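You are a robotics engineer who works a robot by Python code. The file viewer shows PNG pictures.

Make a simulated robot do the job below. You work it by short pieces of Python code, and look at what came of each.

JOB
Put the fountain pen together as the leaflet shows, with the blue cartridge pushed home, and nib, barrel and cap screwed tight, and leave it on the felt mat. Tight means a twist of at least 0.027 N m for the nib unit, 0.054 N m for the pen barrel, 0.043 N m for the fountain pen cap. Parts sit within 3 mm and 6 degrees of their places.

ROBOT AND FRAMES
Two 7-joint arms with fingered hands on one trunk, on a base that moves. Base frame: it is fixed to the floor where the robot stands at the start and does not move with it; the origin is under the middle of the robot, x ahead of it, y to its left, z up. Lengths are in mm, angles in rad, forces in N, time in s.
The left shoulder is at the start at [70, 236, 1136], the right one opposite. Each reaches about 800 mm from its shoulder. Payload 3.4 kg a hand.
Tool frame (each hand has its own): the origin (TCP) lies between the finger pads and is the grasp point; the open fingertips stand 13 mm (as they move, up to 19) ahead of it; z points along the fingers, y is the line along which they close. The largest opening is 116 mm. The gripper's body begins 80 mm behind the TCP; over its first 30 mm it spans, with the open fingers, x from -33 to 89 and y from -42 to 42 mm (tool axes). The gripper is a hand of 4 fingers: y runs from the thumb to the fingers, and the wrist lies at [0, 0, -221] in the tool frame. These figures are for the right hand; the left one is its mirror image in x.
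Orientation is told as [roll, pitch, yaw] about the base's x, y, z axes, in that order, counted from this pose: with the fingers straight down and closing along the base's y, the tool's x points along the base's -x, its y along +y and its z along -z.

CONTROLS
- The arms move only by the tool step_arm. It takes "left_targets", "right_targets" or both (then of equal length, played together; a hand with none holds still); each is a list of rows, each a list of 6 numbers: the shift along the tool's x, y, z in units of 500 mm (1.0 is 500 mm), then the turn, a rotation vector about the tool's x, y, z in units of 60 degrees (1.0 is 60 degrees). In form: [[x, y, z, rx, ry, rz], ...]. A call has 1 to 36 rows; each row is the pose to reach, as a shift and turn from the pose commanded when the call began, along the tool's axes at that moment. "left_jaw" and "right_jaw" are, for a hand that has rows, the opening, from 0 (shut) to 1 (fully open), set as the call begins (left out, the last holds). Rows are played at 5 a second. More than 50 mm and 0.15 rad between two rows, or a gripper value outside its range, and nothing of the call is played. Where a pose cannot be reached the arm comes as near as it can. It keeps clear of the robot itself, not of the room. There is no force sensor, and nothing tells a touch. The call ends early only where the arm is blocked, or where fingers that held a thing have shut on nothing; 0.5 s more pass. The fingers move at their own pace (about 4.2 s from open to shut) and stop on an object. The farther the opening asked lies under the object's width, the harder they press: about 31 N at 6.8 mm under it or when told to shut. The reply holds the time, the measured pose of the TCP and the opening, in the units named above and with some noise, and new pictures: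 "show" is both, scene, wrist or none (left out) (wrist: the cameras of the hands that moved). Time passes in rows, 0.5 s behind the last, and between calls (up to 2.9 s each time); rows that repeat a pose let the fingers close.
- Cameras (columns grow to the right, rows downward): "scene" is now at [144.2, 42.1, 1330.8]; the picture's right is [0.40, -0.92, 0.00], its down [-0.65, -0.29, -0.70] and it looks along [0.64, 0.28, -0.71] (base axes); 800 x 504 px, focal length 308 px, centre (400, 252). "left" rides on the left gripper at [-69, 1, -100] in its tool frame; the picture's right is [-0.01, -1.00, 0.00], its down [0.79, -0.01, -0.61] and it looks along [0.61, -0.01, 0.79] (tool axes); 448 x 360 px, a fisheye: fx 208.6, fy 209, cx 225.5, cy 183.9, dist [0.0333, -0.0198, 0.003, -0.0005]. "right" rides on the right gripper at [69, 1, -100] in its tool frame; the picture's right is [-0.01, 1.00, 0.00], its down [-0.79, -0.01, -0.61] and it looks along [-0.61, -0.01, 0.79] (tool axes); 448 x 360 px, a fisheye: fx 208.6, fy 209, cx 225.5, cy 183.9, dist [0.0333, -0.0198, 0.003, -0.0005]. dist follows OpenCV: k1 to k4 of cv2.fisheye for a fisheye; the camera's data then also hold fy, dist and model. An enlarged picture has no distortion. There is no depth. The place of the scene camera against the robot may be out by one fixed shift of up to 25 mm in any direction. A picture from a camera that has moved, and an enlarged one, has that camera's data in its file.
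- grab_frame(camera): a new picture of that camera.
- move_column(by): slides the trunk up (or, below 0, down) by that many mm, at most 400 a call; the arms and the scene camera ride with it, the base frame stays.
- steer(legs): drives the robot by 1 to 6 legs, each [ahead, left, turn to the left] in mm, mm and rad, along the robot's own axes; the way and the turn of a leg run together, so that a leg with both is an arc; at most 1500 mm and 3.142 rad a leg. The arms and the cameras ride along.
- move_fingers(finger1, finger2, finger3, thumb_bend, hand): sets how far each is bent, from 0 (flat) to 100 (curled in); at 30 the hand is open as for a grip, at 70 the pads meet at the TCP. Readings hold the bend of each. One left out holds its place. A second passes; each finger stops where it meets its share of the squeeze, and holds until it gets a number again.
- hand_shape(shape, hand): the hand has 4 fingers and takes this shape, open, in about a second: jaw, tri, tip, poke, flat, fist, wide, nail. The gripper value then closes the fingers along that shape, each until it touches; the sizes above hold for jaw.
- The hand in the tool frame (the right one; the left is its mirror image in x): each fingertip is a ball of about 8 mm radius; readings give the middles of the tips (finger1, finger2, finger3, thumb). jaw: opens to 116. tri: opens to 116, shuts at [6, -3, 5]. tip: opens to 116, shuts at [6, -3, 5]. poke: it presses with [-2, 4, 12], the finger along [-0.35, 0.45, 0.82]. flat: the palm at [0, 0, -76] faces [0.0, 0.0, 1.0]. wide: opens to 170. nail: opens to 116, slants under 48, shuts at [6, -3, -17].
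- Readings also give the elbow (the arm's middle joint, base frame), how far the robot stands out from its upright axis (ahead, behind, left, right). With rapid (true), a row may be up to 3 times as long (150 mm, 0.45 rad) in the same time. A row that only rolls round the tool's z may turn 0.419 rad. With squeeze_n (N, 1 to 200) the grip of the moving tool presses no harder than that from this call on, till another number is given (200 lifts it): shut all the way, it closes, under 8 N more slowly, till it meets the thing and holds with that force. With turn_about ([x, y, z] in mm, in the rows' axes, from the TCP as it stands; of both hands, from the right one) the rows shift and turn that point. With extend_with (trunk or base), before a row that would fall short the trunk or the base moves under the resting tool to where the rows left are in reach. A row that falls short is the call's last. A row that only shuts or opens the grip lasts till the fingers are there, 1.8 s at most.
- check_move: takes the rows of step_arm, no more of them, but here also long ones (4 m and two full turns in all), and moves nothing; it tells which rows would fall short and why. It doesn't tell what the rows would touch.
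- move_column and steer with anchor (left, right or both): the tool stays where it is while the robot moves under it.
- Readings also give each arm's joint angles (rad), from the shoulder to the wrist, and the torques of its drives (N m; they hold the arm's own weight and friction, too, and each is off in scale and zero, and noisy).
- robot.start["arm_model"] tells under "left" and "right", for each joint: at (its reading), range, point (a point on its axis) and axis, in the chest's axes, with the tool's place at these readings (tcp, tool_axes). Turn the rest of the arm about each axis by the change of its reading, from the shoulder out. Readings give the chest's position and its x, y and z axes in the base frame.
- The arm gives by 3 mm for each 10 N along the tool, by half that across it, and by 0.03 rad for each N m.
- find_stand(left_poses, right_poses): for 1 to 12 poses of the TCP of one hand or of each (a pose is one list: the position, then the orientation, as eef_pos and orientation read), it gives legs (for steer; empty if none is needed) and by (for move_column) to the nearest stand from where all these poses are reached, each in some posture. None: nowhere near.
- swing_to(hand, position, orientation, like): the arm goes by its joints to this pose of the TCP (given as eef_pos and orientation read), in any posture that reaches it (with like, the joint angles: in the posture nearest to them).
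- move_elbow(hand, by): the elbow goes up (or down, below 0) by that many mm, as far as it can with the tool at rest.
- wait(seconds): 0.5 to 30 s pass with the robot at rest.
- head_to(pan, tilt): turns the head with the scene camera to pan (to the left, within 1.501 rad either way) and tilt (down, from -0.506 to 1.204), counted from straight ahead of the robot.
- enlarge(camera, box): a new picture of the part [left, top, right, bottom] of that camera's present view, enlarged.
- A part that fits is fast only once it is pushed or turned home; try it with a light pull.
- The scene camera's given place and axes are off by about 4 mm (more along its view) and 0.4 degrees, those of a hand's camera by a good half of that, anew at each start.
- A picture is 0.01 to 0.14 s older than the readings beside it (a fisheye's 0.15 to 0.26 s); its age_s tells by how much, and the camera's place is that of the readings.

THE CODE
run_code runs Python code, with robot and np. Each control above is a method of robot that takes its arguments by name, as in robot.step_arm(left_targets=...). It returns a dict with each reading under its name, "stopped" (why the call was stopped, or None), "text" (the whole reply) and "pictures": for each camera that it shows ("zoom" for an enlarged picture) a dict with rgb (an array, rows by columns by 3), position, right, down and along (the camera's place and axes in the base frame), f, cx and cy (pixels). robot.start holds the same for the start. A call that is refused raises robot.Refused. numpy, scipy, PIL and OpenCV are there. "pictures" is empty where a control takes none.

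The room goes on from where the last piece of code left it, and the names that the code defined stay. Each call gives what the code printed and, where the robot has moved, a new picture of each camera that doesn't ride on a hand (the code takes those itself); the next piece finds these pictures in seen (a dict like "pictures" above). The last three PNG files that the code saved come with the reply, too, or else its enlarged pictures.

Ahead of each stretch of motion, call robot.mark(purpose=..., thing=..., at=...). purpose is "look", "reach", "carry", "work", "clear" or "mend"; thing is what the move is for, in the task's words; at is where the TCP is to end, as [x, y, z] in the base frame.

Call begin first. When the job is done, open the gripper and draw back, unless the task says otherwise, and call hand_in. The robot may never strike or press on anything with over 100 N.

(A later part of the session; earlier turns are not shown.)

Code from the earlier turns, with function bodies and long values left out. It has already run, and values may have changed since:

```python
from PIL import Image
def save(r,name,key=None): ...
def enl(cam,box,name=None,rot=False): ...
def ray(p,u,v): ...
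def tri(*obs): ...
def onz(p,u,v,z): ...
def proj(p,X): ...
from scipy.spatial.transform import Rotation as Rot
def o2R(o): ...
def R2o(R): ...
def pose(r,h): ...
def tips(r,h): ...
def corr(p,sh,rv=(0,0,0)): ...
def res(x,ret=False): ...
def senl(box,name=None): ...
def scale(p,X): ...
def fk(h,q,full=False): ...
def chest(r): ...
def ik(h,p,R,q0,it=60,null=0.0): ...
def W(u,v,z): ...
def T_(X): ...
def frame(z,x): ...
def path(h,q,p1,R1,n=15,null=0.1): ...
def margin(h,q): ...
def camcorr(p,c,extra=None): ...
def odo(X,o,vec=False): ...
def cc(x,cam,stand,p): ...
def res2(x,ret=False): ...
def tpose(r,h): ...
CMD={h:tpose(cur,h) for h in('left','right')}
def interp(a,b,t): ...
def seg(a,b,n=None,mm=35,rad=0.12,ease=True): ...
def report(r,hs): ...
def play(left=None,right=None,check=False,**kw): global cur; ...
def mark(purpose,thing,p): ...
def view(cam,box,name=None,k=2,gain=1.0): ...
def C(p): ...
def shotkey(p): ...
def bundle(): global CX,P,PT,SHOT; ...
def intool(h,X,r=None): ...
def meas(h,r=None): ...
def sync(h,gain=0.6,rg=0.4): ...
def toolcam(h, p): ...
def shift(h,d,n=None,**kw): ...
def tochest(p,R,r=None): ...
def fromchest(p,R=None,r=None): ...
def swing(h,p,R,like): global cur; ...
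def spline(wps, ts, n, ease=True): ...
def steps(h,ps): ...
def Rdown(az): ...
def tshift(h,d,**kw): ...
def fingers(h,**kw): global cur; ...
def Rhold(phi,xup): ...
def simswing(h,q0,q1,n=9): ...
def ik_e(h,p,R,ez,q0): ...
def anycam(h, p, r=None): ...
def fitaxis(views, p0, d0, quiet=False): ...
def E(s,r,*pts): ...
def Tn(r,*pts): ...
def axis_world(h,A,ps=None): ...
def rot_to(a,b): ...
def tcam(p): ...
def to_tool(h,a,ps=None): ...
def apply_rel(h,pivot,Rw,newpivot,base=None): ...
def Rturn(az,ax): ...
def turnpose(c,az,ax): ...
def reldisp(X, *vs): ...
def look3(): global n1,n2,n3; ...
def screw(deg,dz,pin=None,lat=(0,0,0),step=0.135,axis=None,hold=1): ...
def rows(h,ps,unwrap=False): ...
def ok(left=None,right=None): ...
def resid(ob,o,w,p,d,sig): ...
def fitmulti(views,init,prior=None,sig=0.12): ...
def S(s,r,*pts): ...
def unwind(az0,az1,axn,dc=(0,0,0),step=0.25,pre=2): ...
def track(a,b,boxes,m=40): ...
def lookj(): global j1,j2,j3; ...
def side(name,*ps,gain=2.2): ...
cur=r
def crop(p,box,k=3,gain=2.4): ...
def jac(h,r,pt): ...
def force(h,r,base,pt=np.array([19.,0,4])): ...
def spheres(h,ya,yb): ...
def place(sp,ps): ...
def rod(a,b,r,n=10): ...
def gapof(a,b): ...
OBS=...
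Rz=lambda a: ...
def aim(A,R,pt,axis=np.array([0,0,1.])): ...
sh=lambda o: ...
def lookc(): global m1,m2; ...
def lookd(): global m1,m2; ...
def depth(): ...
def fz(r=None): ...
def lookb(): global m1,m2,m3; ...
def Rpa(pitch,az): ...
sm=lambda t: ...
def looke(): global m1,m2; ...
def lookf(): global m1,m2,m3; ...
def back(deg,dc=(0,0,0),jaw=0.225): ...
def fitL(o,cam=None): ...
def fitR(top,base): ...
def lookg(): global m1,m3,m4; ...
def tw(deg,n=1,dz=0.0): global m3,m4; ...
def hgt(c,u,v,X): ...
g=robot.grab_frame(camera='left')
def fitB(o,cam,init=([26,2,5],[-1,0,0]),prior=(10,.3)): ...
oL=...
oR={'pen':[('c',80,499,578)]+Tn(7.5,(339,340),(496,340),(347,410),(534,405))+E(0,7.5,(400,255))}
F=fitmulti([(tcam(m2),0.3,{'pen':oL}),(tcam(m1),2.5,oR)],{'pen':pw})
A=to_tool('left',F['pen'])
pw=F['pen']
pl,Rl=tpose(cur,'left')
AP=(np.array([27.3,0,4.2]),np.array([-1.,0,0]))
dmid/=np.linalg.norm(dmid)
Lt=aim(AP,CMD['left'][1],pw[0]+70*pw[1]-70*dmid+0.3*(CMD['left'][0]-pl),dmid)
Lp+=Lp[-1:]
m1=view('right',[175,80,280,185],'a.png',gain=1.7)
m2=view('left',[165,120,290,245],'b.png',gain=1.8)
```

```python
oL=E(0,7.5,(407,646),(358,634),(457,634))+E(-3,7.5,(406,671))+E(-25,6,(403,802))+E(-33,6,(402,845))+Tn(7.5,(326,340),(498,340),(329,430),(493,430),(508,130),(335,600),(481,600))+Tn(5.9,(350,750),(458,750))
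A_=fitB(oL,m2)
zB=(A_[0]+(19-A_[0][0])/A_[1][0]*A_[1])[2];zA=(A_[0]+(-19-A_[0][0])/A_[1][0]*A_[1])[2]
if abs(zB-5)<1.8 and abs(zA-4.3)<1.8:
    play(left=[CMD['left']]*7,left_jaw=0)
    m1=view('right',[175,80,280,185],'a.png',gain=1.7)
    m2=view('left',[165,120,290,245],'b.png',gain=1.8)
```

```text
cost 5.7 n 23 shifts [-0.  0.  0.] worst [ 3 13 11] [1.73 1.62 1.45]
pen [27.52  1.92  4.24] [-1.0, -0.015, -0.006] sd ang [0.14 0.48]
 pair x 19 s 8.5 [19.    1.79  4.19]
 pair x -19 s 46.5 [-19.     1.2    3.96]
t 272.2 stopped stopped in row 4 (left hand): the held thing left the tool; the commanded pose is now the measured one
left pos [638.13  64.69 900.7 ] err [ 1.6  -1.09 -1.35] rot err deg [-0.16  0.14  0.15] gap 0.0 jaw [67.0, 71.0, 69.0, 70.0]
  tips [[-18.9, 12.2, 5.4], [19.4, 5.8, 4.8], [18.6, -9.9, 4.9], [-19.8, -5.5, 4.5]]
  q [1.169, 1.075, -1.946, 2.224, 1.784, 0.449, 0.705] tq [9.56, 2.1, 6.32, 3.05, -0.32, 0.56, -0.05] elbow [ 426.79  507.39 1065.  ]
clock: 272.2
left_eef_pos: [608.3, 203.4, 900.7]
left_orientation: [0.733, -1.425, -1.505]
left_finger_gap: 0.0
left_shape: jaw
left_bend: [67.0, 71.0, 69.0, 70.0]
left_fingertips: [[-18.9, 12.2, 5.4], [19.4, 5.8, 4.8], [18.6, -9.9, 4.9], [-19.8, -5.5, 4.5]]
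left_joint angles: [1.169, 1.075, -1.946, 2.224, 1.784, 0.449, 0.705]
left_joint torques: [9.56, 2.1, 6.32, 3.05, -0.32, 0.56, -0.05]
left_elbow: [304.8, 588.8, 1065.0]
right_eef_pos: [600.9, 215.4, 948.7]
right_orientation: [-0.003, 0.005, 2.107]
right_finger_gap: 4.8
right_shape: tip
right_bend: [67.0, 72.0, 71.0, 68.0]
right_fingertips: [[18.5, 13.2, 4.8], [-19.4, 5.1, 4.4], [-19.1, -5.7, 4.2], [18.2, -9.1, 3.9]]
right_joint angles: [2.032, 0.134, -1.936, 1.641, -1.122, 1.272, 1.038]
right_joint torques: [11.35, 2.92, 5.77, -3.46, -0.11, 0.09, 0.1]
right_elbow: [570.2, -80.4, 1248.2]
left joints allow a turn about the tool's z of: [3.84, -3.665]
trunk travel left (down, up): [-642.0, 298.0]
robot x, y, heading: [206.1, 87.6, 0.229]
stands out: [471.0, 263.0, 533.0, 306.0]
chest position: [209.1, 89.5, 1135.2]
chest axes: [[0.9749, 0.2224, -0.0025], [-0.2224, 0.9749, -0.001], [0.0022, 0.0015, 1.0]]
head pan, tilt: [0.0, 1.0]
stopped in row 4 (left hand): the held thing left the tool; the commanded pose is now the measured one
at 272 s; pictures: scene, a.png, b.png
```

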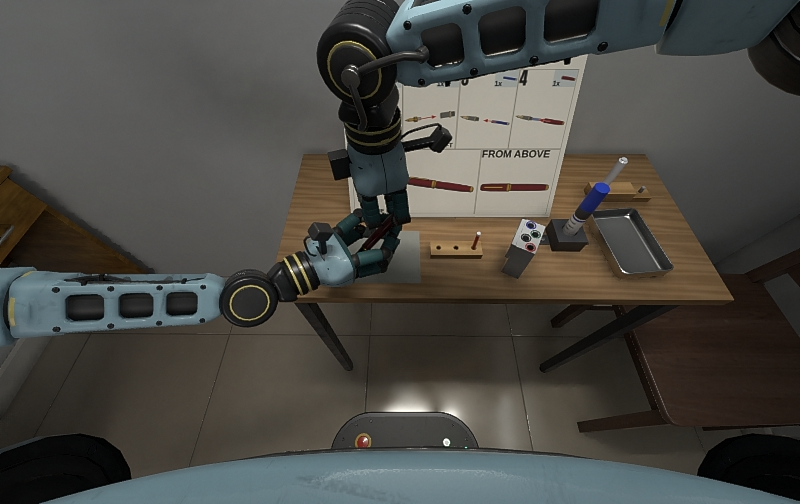

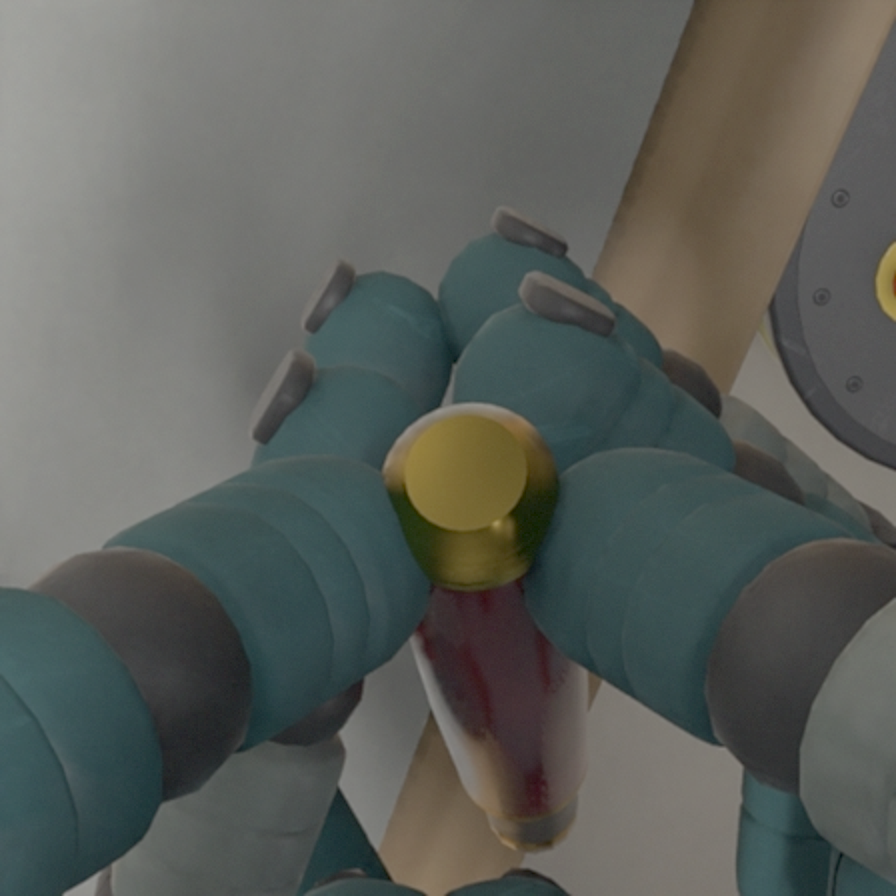

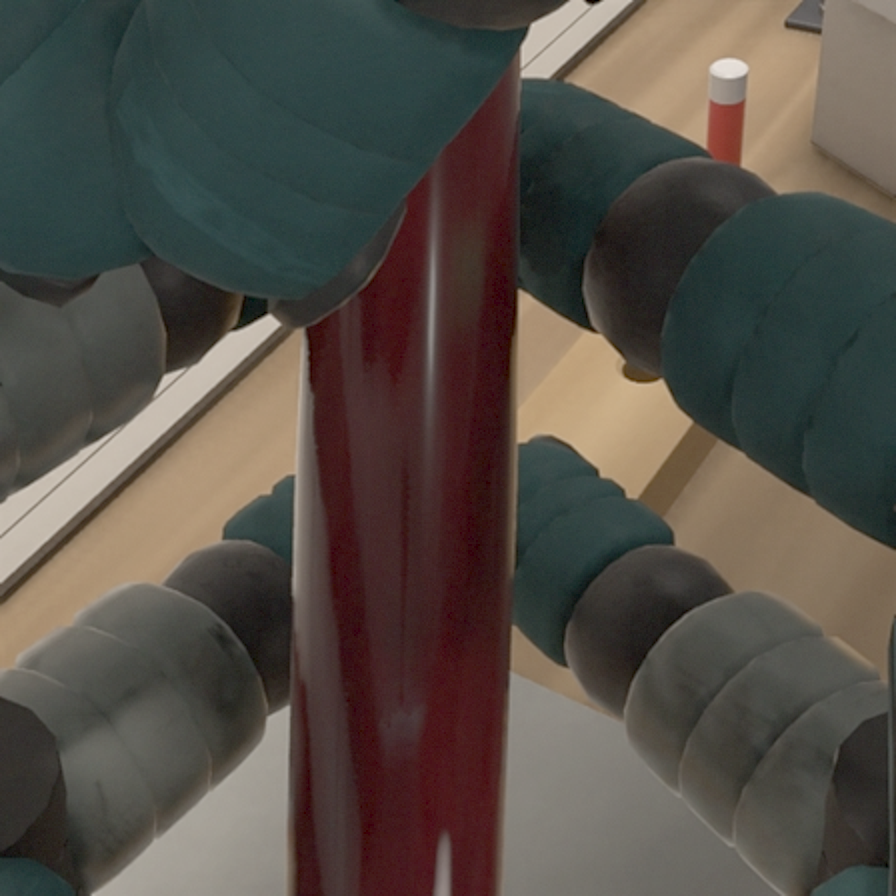

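```python
m1=view('right',[160,70,295,205],'a.png',gain=1.7)
g=robot.grab_frame(camera='left')['pictures']['left'];Image.fromarray(crop(g,[0,0,448,360],k=2,gain=1.8)).save('b.png')
m3=view('scene',[325,190,425,280],'c.png',gain=1.5)
```

```text
at 272 s; pictures: a.png, b.png, c.png
```

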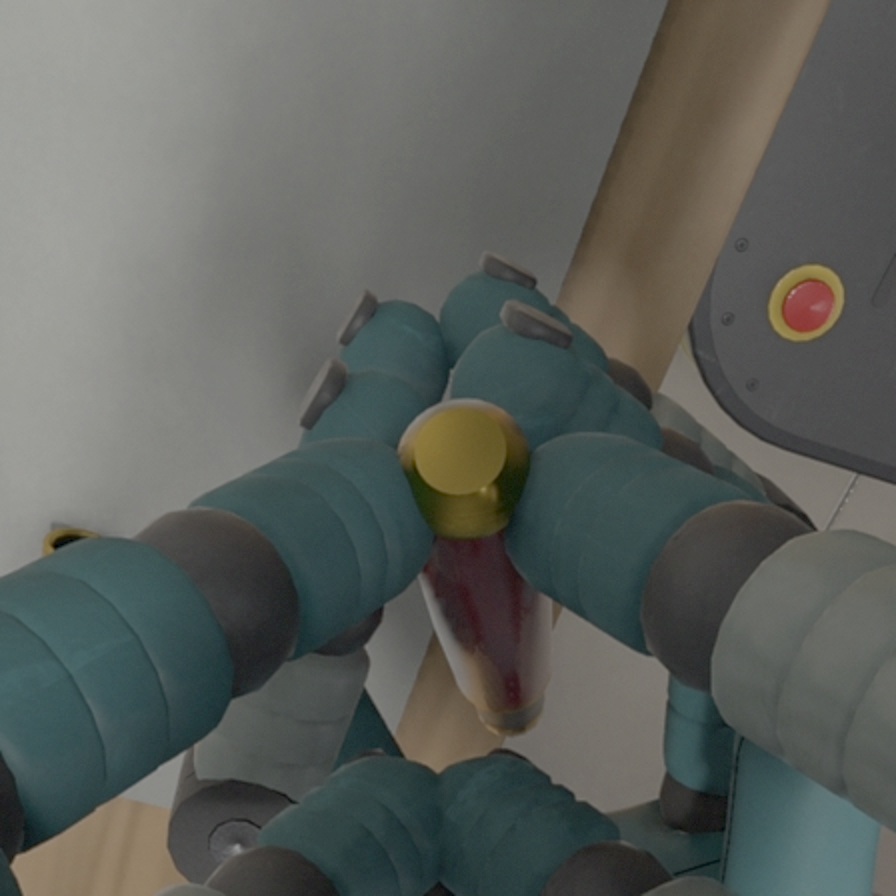

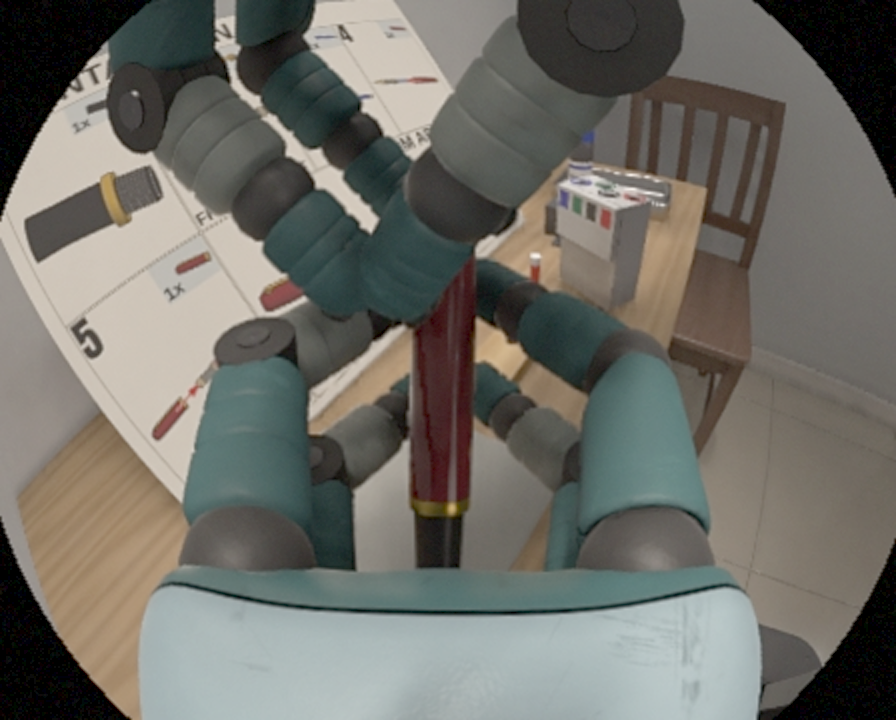

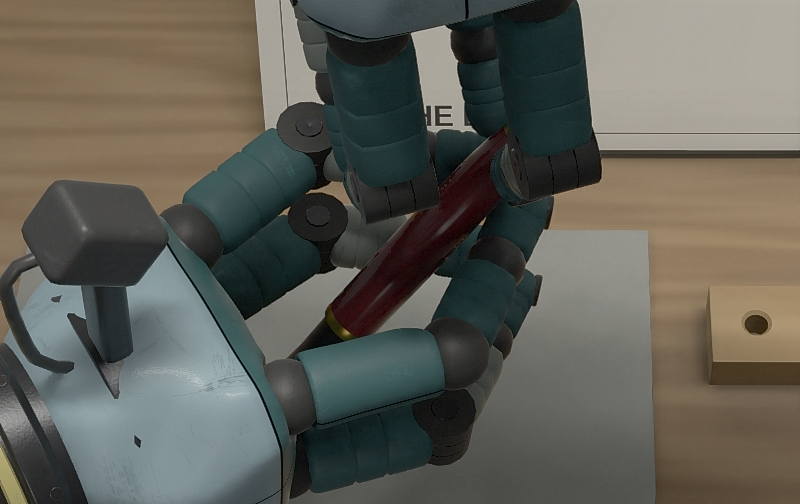

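```python
m2=view('left',[165,165,290,290],'b.png',gain=1.8)
m4=view('right',[205,115,255,185],'a.png',gain=1.9)
```

```text
at 272 s; pictures: b.png, a.png
```

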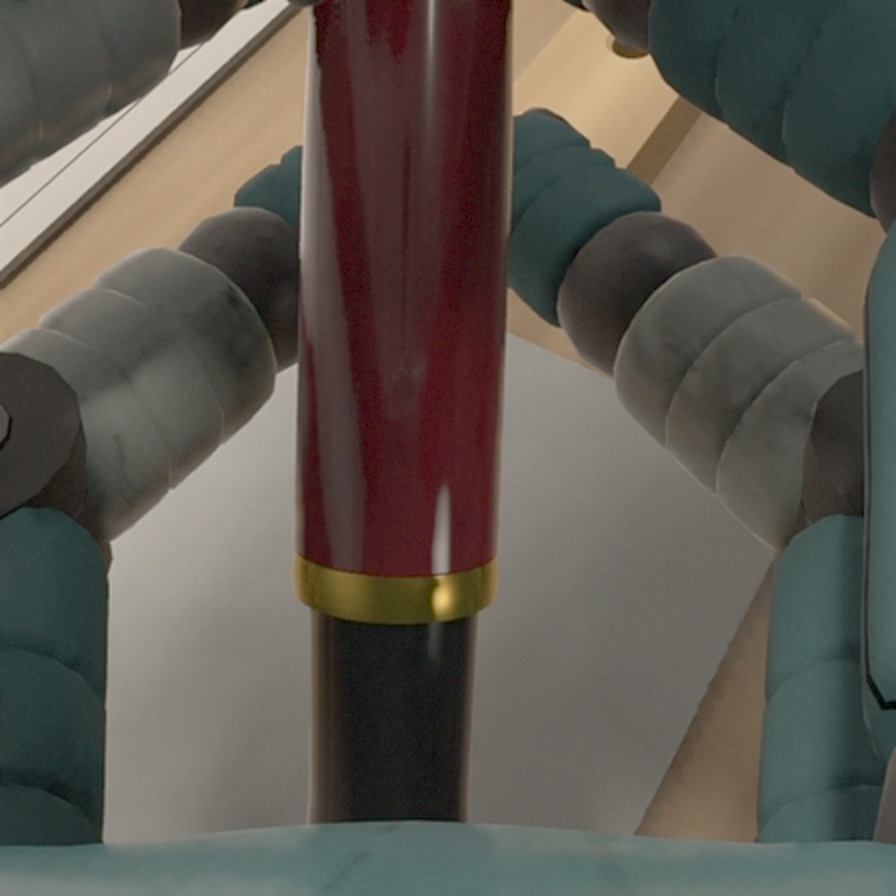

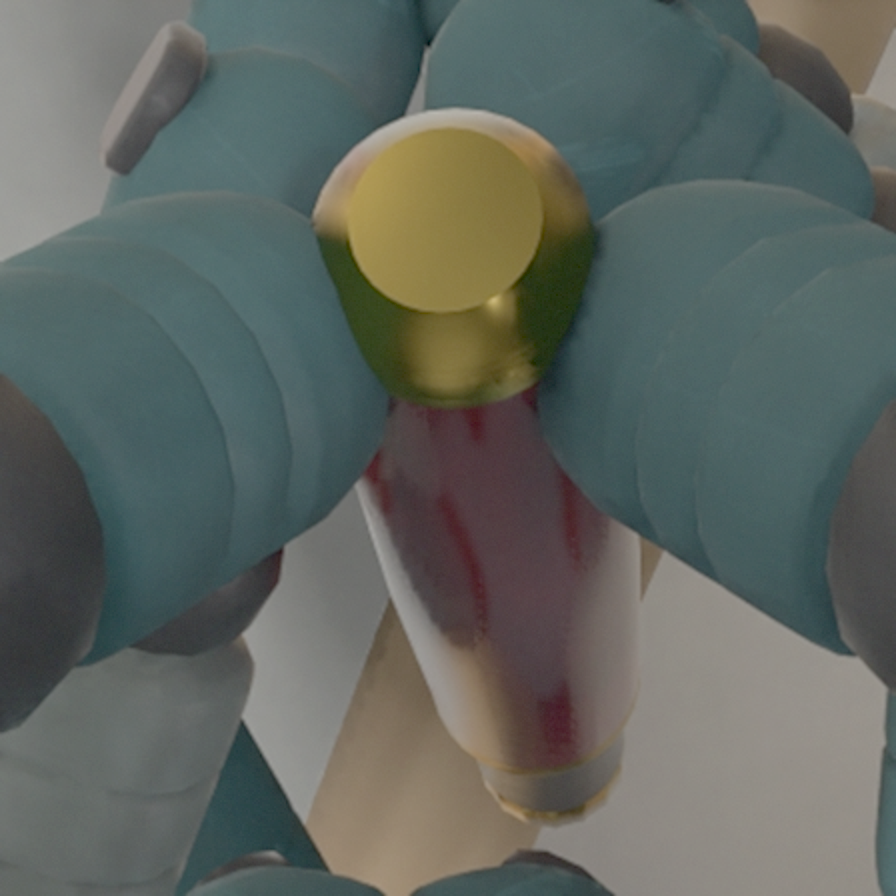

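```python
oR={'pen':[('c',80,446,219)]+E(0,7.5,(540,768))+E(-25,6,(552,810))+Tn(7.5,(434,700),(636,680),(398,610),(640,590))}
oL={'pen':E(0,7.5,(397,576))+E(-3,7.5,(397,624))+Tn(7.5,(295,540),(499,540),(299,250),(510,250),(303,100),(513,80))+Tn(5.9,(310,700),(470,700))}
oS={'pen':[('a',351,318),('a',440,215)]+E(-3,7.5,(333,334))}
F=fitmulti([(tcam(m2),0.3,oL),(tcam(m4),2.5,oR),(tcam(m3),3,oS)],{'pen':([620,105,893],[.3,-.65,.7])})
pw=F['pen'];A=to_tool('left',pw);print('left tool: nib tip',A[0]-55*A[1],'ring',A[0],'s50',A[0]+50*A[1])
Ar=fitmulti([(toolcam('right',m4),0.3,oR)],{'pen':to_tool('right',pw)},prior={'pen':(2.0,.006)})['pen']
pc=np.array([18.6,2,4.3]);s=(pc-Ar[0])@Ar[1];print('pinch s',s,'offset',Ar[0]+s*Ar[1]-pc)
```

```text
cost 15.7 n 36 shifts [-0.01 -0.    0.    0.22  0.91 -0.35  1.28 -0.81  0.44] worst [19 20 16] [5.   4.63 2.48]
pen [616.77 103.13 893.84] [0.306, -0.643, 0.702] sd ang [0.26 0.12]
left tool: nib tip [ 54.74   3.36 -77.22] ring [ 11.82   2.16 -42.85] s50 [-27.2    1.06 -11.6 ]
cost 2.5 n 17 shifts [ 0.   -0.02 -0.  ] worst [6 8 4] [1.8  1.17 0.78]
pen [-29.54   9.33  54.84] [0.712, -0.094, -0.696] sd ang [0.13 0.2 ]
pinch s 70.13687855338506 offset [1.76 0.77 1.69]
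at 272 s; pictures: none, as the robot has not moved
```

```python
APr=Ar
a0=CMD['right'];PG=APr[0]+70*APr[1];c0=a0[0]+a0[1]@PG
# yaw so that the nib points to azimuth -57
dn_=-(a0[1]@APr[1]);az0=np.degrees(np.arctan2(dn_[1],dn_[0]));dy=np.radians(303-az0);print(az0,np.degrees(dy))
Ry_=Rz(dy)@a0[1];tv=Rot.from_matrix(rot_to(Ry_@APr[1],np.array([0,0,1.]))).as_rotvec()
cE=np.array([644,66,946.])
Rp=[a0]*9
for i in range(1,24):
    b=sm(i/19);a=sm((i-9)/14)
    Rn=Rot.from_rotvec(a*tv).as_matrix()@Rz(dy*b)@a0[1];Rp.append((c0+sm(i/23)*(cE-c0)-Rn@PG,Rn))
Rp+=Rp[-1:]
l0=CMD['left'];zl=Rhold(57,-1)[:,2]
Lg=aim(AP,Rhold(57,-1),cE-[0,0,70]);Lb=(Lg[0]-88*zl-[0,0,6],Lg[1]);Lpre=(Lg[0]-22*zl,Lg[1])
Lp=[l0]*4+seg(l0,Lb,n=8)+[Lb]*8+seg(Lb,Lpre,n=11);Lp+=Lp[-1:]*(len(Rp)-len(Lp))
PENr=np.vstack([rod(APr[0]+2*APr[1],APr[0]+60*APr[1],7.5,14),rod(APr[0]-52*APr[1],APr[0]-4*APr[1],6,14)])
SRr=spheres('right',11,6)
print([(round(gapof(place(spheres('left',min(26,8+2.7*(i+1.5)),min(26,8+2.7*(i+1.5))),a),place(PENr,b))),round(gapof(place(spheres('left',26,26),a),place(SRr,b)))) for i,(a,b) in enumerate(zip(Lp,Rp))])
print(len(Rp),steps('right',Rp),steps('left',Lp),ok(left=Lp,right=Rp),min(gapof(place(SRr,b),o) for b in Rp for o in OBS.values()))
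q=np.array(cur['right_joint angles'])
for i,b in enumerate(Rp):
    q,e=ik('right',*tochest(b[0],b[1]),q,it=16,null=.0)
    if i%4==0 and i>8: pts=fk('right',q,True)[2];print(i,q,fromchest(pts[3]),fromchest(pts[5]))
```

```text
115.49667491539346 187.50332508460656
[(3, 7), (5, 7), (7, 7), (9, 7), (8, 9), (9, 9), (9, 8), (12, 10), (10, 18), (6, 28), (1, 35), (3, 40), (9, 40), (21, 40), (34, 41), (48, 44), (60, 48), (68, 53), (73, 60), (76, 62), (74, 60), (70, 58), (65, 54), (58, 49), (51, 44), (44, 38), (37, 32), (31, 27), (25, 22), (20, 18), (17, 16), (17, 16), (17, 16)]
33 (np.float64(4.5), 0.218) (np.float64(14.2), 0.023) True 130.45555104489142
12 [ 1.98  0.16 -1.88  1.66 -1.17  1.31  0.54] [ 546.49 -211.74 1236.96] [ 625.95   75.01 1170.38]
16 [ 1.93  0.22 -1.82  1.72 -1.25  1.37 -0.2 ] [ 549.71 -229.54 1223.72] [ 619.86   62.48 1171.06]
20 [ 1.81  0.36 -1.73  1.74 -1.26  1.38 -1.14] [ 550.68 -266.56 1194.36] [ 643.17   22.9  1169.31]
24 [ 1.62  0.49 -1.6   1.67 -1.19  1.35 -2.08] [ 546.22 -299.11 1147.9 ] [ 688.89  -29.63 1148.24]
28 [ 1.45  0.54 -1.48  1.56 -1.06  1.33 -2.64] [ 539.65 -311.44 1107.27] [ 724.11  -68.7  1112.24]
32 [ 1.37  0.55 -1.44  1.51 -0.98  1.32 -2.74] [ 535.4  -315.14 1090.4 ] [ 735.87  -85.4  1090.36]
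at 272 s; pictures: scene
```

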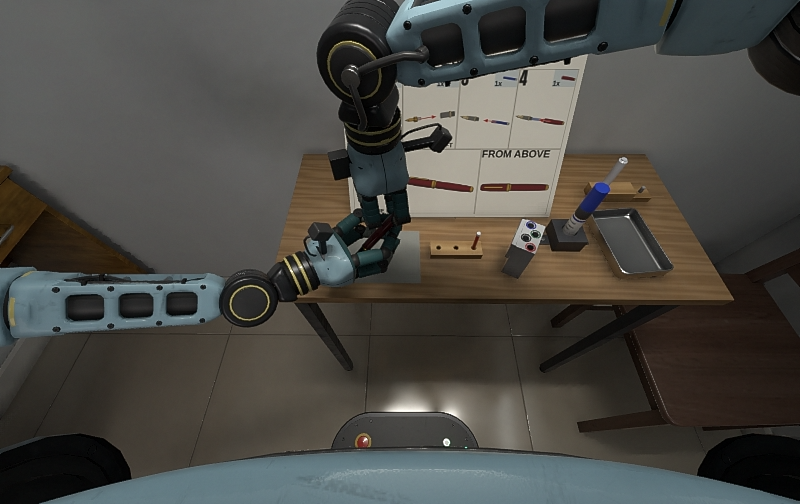

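```python
Rp=[a0]*2+Rp
Lp=[l0]*4+seg(l0,Lb,n=8)+[Lb]*9+seg(Lb,Lpre,n=12);Lp+=Lp[-1:]*(len(Rp)-len(Lp))
gp=[round(gapof(place(spheres('left',min(26,8+2.7*(i+1.5)),min(26,8+2.7*(i+1.5))),a),place(PENr,b))) for i,(a,b) in enumerate(zip(Lp,Rp))];print(gp)
if min(gp[2:])>=6 and ok(left=Lp,right=Rp):
    mark('mend','fountain pen',Rp[-1][0])
    play(left=Lp,right=Rp,left_jaw=0.31,rapid=True)
    m1=view('right',[160,90,300,230],'a.png',gain=1.7)
    m2=view('left',[165,100,290,225],'b.png',gain=1.8)
    m3=view('scene',[350,190,430,270],'c.png',gain=1.5)
```

```text
[3, 5, 7, 9, 8, 9, 9, 12, 10, 10, 12, 11, 5, 3, 9, 21, 34, 48, 60, 68, 73, 73, 70, 66, 60, 54, 47, 41, 35, 29, 24, 20, 17, 17, 17]
at 272 s; pictures: none, as the robot has not moved
```

```python
Lb=(Lg[0]-102*zl-[0,0,2],Lg[1])
Lp=[l0]*4+seg(l0,Lb,n=9)+[Lb]*7+seg(Lb,Lpre,n=13);Lp+=Lp[-1:]*(len(Rp)-len(Lp))
gp=[round(gapof(place(spheres('left',min(26,8+2.7*(i+1.5)),min(26,8+2.7*(i+1.5))),a),place(PENr,b))) for i,(a,b) in enumerate(zip(Lp,Rp))];print(gp,[round(gapof(place(spheres('left',26,26),a),place(SRr,b))) for a,b in zip(Lp,Rp)])
if min(gp[2:])>=6 and ok(left=Lp,right=Rp):
    mark('mend','fountain pen',Rp[-1][0])
    play(left=Lp,right=Rp,left_jaw=0.31,rapid=True)
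    m1=view('right',[160,90,300,230],'a.png',gain=1.7)
    m2=view('left',[165,100,290,225],'b.png',gain=1.8)
    m3=view('scene',[350,190,430,270],'c.png',gain=1.5)
```

```text
[3, 5, 7, 9, 8, 9, 9, 12, 9, 11, 15, 16, 16, 16, 21, 32, 46, 60, 73, 82, 83, 81, 77, 71, 64, 57, 50, 43, 36, 30, 24, 20, 17, 17, 17] [7, 7, 7, 7, 8, 8, 6, 8, 16, 27, 39, 47, 52, 52, 51, 51, 52, 53, 56, 61, 66, 64, 61, 58, 53, 47, 42, 36, 31, 26, 22, 18, 16, 16, 16]
t 280.4 stopped None
left pos [629.21  89.67 903.6 ] err [-0.52  1.69  0.3 ] rot err deg [-0.09 -0.13 -0.11] gap 36.2 jaw [58.0, 58.0, 58.0, 57.0]
  tips [[-19.4, 25.8, 5.5], [19.4, 25.3, 4.1], [19.5, -26.5, 4.8], [-18.6, -25.7, 4.1]]
  q [1.129, 1.136, -1.981, 2.19, 1.417, 0.569, 1.098] tq [9.13, 2.03, 5.93, 3.18, -0.28, 0.62, -0.04] elbow [ 408.54  513.75 1065.  ]
right pos [648.22  45.3  937.1 ] err [-1.12 -2.57  1.02] rot err deg [-0.16 -0.31  0.17] gap 4.4 tip [67.0, 72.0, 71.0, 68.0]
  tips [[18.5, 13.2, 4.8], [-19.4, 5.1, 4.4], [-19.1, -5.7, 4.2], [18.2, -9.1, 3.9]]
  q [1.367, 0.572, -1.426, 1.536, -0.99, 1.321, -2.728] tq [12.75, 1.09, 7.07, -0.28, 0.52, -0.16, 0.01] elbow [ 533.93 -318.58 1089.7 ]
at 280 s; pictures: scene, a.png, b.png, c.png
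```

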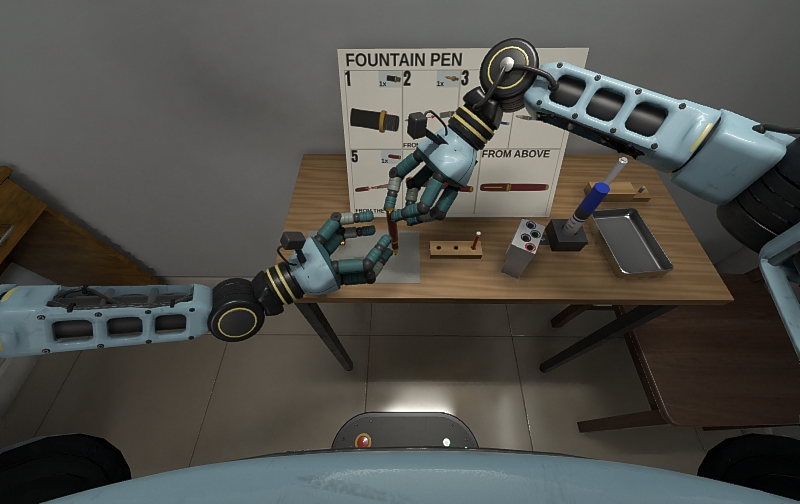

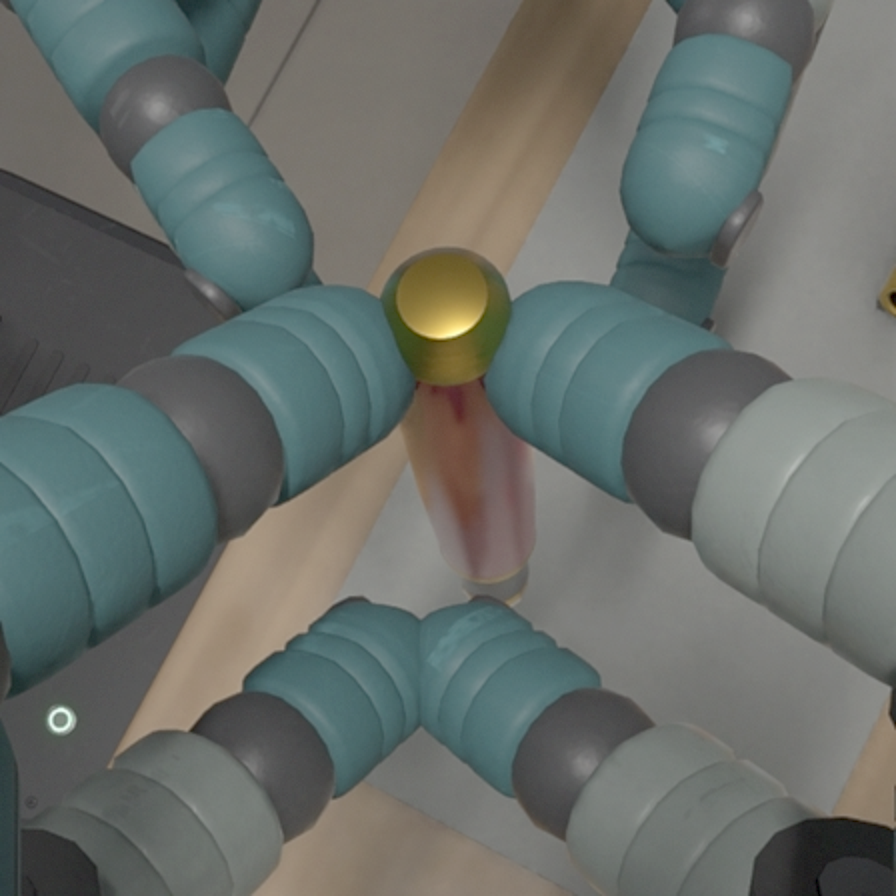

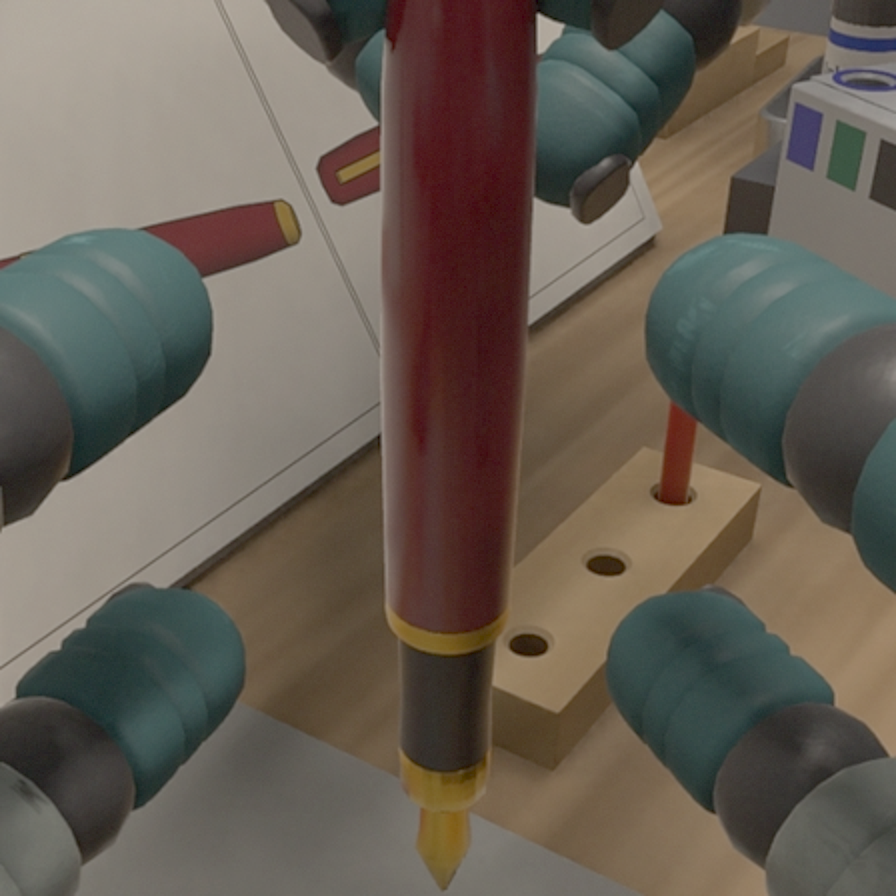

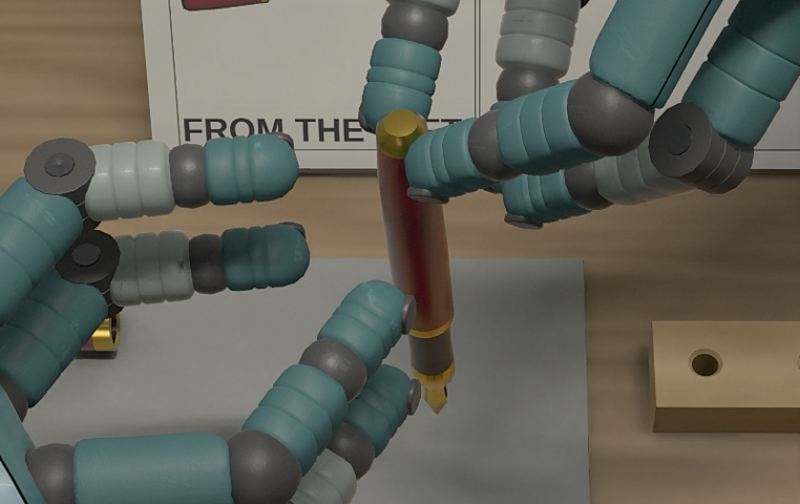

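```python
def fitwith(oL,oR,oS,init,yA,yB,zf=4.6):
    pl,Rl=tpose(cur,'left');ini={'pen':init};pri={'pen':(6,.05)}
    for n,t in(('f1',(-19,yA,zf)),('f2',(19,yB,zf)),('f3',(19,-yB,zf)),('th',(-19,-yA,zf))): ini[n]=(pl+Rl@np.array(t),[0,0,1]);pri[n]=(.35,.01)
    cl=toolcam('left',m2);cl['position']=pl+Rl@cl['position']
    for k in('right','down','along'): cl[k]=Rl@cl[k]
    import io,contextlib
    b=io.StringIO()
    with contextlib.redirect_stdout(b): F=fitmulti([(cl,0.4,oL),(tcam(m1),3,oR),(tcam(m3),4,oS)],ini,prior=pri,sig=.18)
    print(b.getvalue().splitlines()[0]);A=to_tool('left',F['pen'])
    for x in(19,-19): s=(x-A[0][0])/A[1][0];print(' pair x',x,'s',round(s,1),A[0]+s*A[1])
    return F['pen']
cc0=lambda u,v:[('c',0,u,v)]
oL={'pen':E(0,7.5,(447,634))+E(-3,7.5,(447,656))+E(-25,6,(445,774))+E(-33,6,(444,812))+Tn(7.5,(382,330),(526,330),(385,580),(511,580))+Tn(5.9,(400,730),(490,730))}
oR={'pen':[('c',80,442,295)]+E(0,7.5,(490,583))+Tn(7.5,(438,540),(535,530)),'th':cc0(249,245),'f1':cc0(685,190)}
oS={'pen':[('c',80,400,124),('a',423,270)]+E(-3,7.5,(432,338))+E(-25,6,(434,374)),'f1':cc0(265,170),'f2':cc0(278,257),'th':cc0(374,313),'f3':cc0(380,397)}
pw=fitwith(oL,oR,oS,axis_world('right',APr),25.9,25.9)
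print(pw,axis_world('right',APr))
```

```text
cost 11.3 n 74 shifts [ 0.22 -0.38  0.22  0.08 -0.48  1.63  1.2   1.49 -0.56] worst [ 0 56  2] [2.28 2.17 2.08]
 pair x 19 s 11.2 [19.   -2.61 32.24]
 pair x -19 s 49.3 [-19.    -2.76  29.54]
(array([645.06,  60.49, 873.53]), array([-0.04,  0.06,  1.  ])) (array([643.16,  63.25, 876.94]), array([-0.01,  0.  ,  1.  ]))
at 280 s; pictures: none, as the robot has not moved
```

```python
ct=toolcam('right',m1)
print('old model: top',proj(ct,APr[0]+80*APr[1]),'base',proj(ct,APr[0]),7.5/scale(ct,APr[0]))
A2=fitmulti([(ct,0.3,{'pen':oR['pen']})],{'pen':APr},prior={'pen':(5,.1)})['pen'];print(axis_world('right',A2))
c=tcam(m3)
for A in(pw,axis_world('right',APr)): print([proj(c,A[0]+s*A[1]) for s in(80,-3,-55)])
```

```text
old model: top [441.   301.46] base [482.22 510.55] 49.37914070167268
cost 1.0 n 14 shifts [ 0.01 -0.   -0.01] worst [ 9 13 11] [1.2  0.71 0.38]
pen [-35.54  10.33  56.76] [0.761, -0.103, -0.641] sd ang [0.21 0.48]
(array([644.93,  60.96, 871.26]), array([-0.05,  0.06,  1.  ]))
[array([393.36, 121.27]), array([423.72, 311.58]), array([438.82, 406.25])]
[array([400.39, 107.01]), array([412.34, 310.56]), array([418.31, 412.14])]
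at 280 s; pictures: none, as the robot has not moved
```

```python
pl,Rl=tpose(cur,'left');AP=(np.array([27.5,0,4.6]),np.array([-1.,0,0]))
Lt=aim(AP,CMD['left'][1],pw[0]+0.7*(CMD['left'][0]-pl),pw[1])
Lp=seg(CMD['left'],Lt,n=5);Lp+=Lp[-1:]
print([round(gapof(place(spheres('left',21,21),a),place(SRr,CMD['right']))) for a in Lp],round(gapof(place(spheres('left',13,13),Lt),place(SRr,CMD['right']))))
mark('mend','fountain pen',Lt[0])
play(left=Lp,left_jaw=0.21)
def lookh():
    global m1,m2,m3
    m1=view('right',[175,105,285,215],'a.png',gain=1.7)
    m2=view('left',[165,120,290,245],'b.png',gain=1.8)
    m3=view('scene',[365,200,420,262],'c.png',gain=1.5)
lookh()
```

```text
[13, 11, 9, 8, 7, 7] 5
t 282.2 stopped None
left pos [639.2   64.86 900.9 ] err [-2.51  0.09  0.49] rot err deg [-0.05  0.05 -0.17] gap 24.4 jaw [62.0, 61.0, 62.0, 61.0]
  tips [[-19.0, 19.8, 5.0], [19.1, 20.7, 4.2], [19.1, -19.8, 4.1], [-18.9, -19.8, 3.9]]
  q [1.079, 1.011, -1.948, 2.094, 1.421, 0.651, 1.087] tq [9.69, 2.12, 6.11, 3.24, -0.28, 0.63, -0.04] elbow [ 433.09  493.97 1046.6 ]
at 282 s; pictures: scene, a.png, b.png, c.png
```

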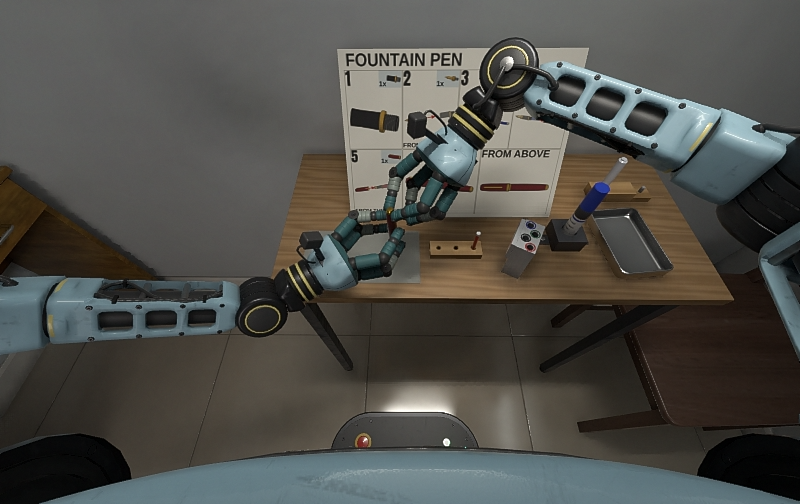

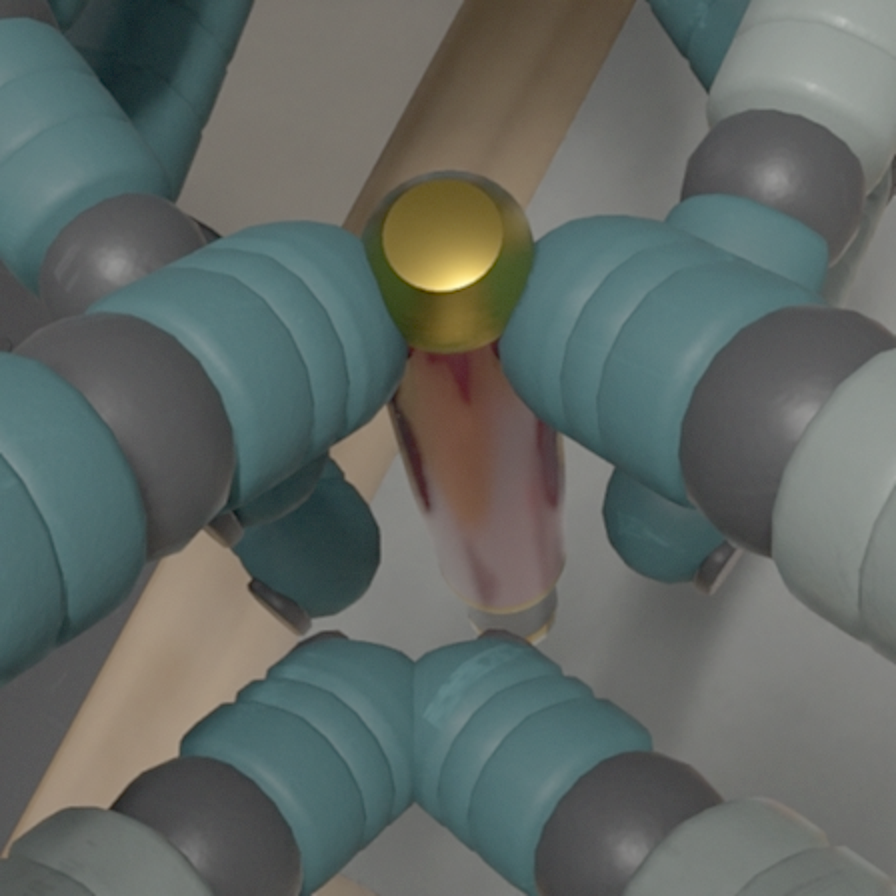

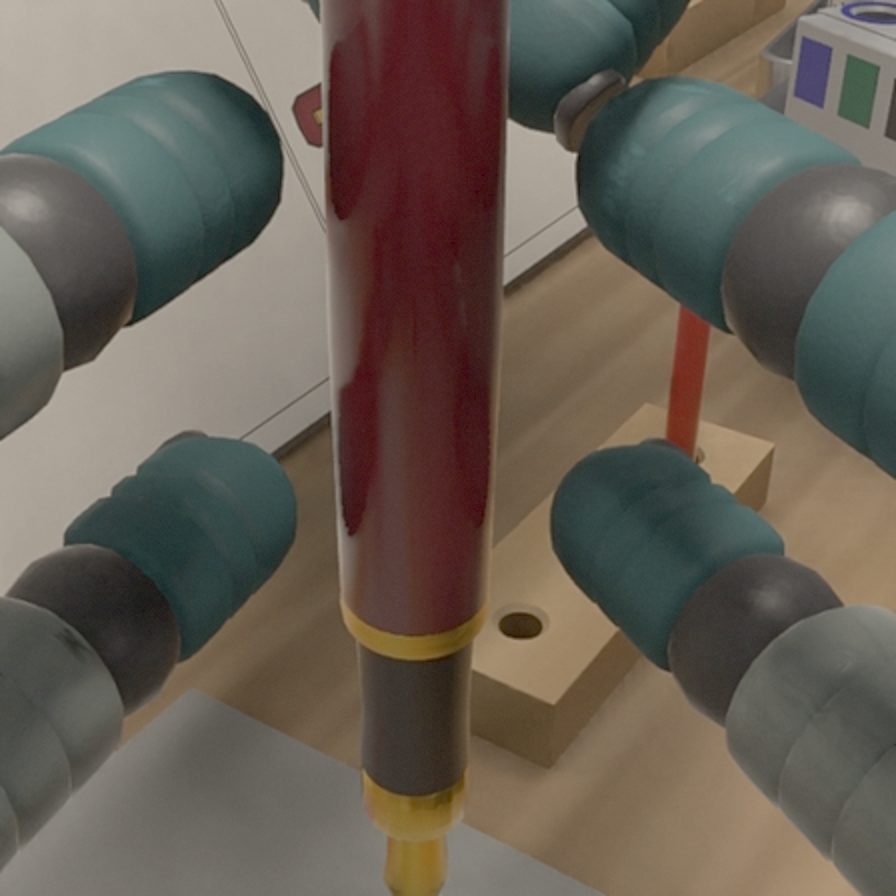

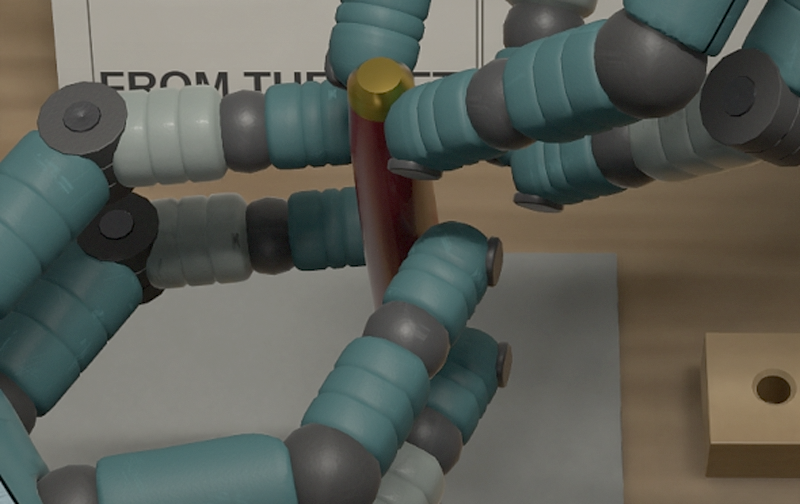

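```python
oL={'pen':E(0,7.5,(415,636),(365,623),(465,624))+E(-3,7.5,(415,661))+E(-25,6,(414,797))+E(-33,6,(414,841))+Tn(7.5,(328,250),(503,250),(335,450),(494,450),(340,580),(489,580))+Tn(5.9,(362,740),(468,740))}
oR={'pen':[('c',80,443,236)]+E(0,7.5,(503,609))+Tn(7.5,(437,555),(565,540)),'f3':cc0(316,552),'f2':cc0(668,518)}
oS={'pen':[('c',80,380,76)]+Tn(7.5,(362,240),(436,205),(371,295)),'th':cc0(450,263),'f3':cc0(462,367)}
pw=fitwith(oL,oR,oS,pw,20,20,4.4)
A_=fitB(oL['pen'],m2)
cl=toolcam('left',m2)
for t in((-19,20,4.4),(-19,-20,4.4),(19,20,4.4),(19,-20,4.4)): print(proj(cl,t),8/scale(cl,t))
m4=view('right',[200,150,268,195],'a.png',gain=2.0)
```

```text
cost 6.9 n 72 shifts [-0.35  0.04  0.03 -1.92 -0.73 -0.25 -1.61  0.35  2.18] worst [58  5  3] [1.95 1.58 1.12]
 pair x 19 s 7.3 [19.    0.84  4.15]
 pair x -19 s 45.3 [-19.     0.8    4.79]
cost 3.4 n 22 shifts [-0.  0. -0.] worst [4 3 5] [1.82 1.55 1.1 ]
pen [27.39  1.12  5.23] [-1.0, 0.001, 0.017] sd ang [0.12 0.49]
 pair x 19 s 8.4 [19.    1.12  5.38]
 pair x -19 s 46.4 [-19.     1.15   6.03]
[182.82 168.5 ] 98.53221620125133
[675.07 172.49] 98.37347889547429
[221.38 526.54] 82.00089700577995
[631.11 529.37] 81.89092627521082
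at 282 s; pictures: a.png
```

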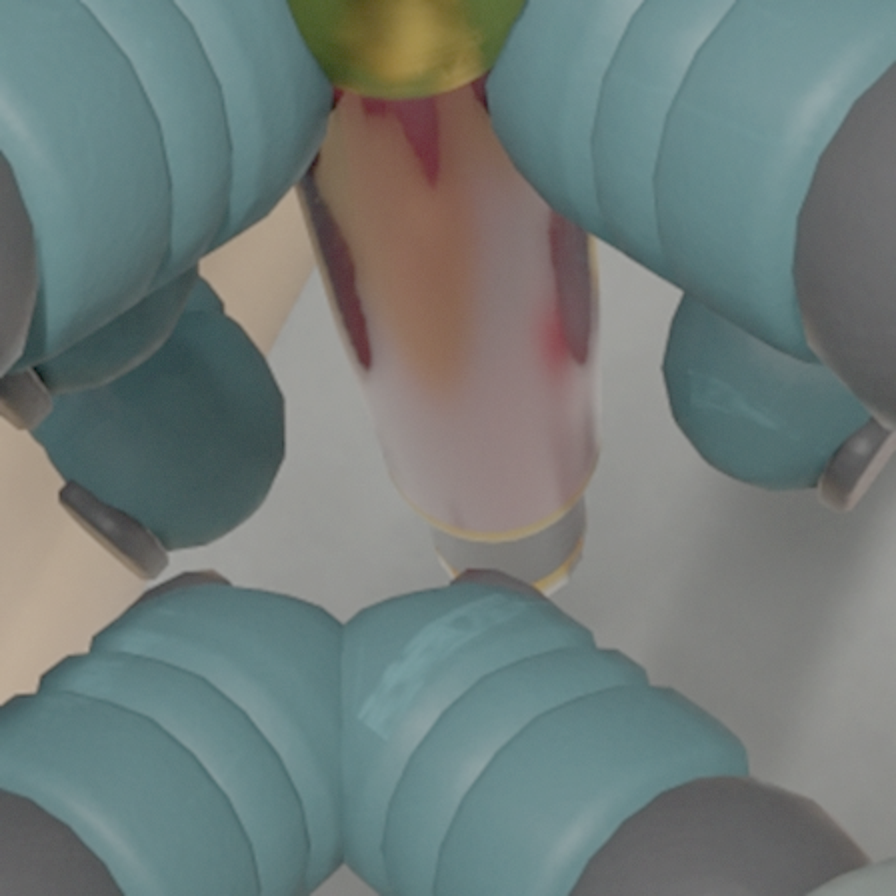

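```python
h1,h2,h3=m1,m2,m3
play(left=[CMD['left']]*5,left_jaw=0,squeeze_n=12)
lookh()
```

```text
t 284.1 stopped None
left pos [639.3   64.84 900.9 ] err [-2.42  0.07  0.49] rot err deg [-0.04  0.04 -0.17] gap 10.3 jaw [66.0, 67.0, 67.0, 67.0]
  tips [[-18.6, 12.7, 5.0], [19.8, 12.3, 4.4], [18.7, -13.7, 3.3], [-18.7, -11.9, 4.2]]
  q [1.079, 1.011, -1.948, 2.094, 1.421, 0.651, 1.086] tq [9.63, 1.9, 5.96, 3.23, -0.33, 0.62, -0.04] elbow [ 433.09  493.97 1046.6 ]
at 284 s; pictures: scene, a.png, b.png, c.png
```

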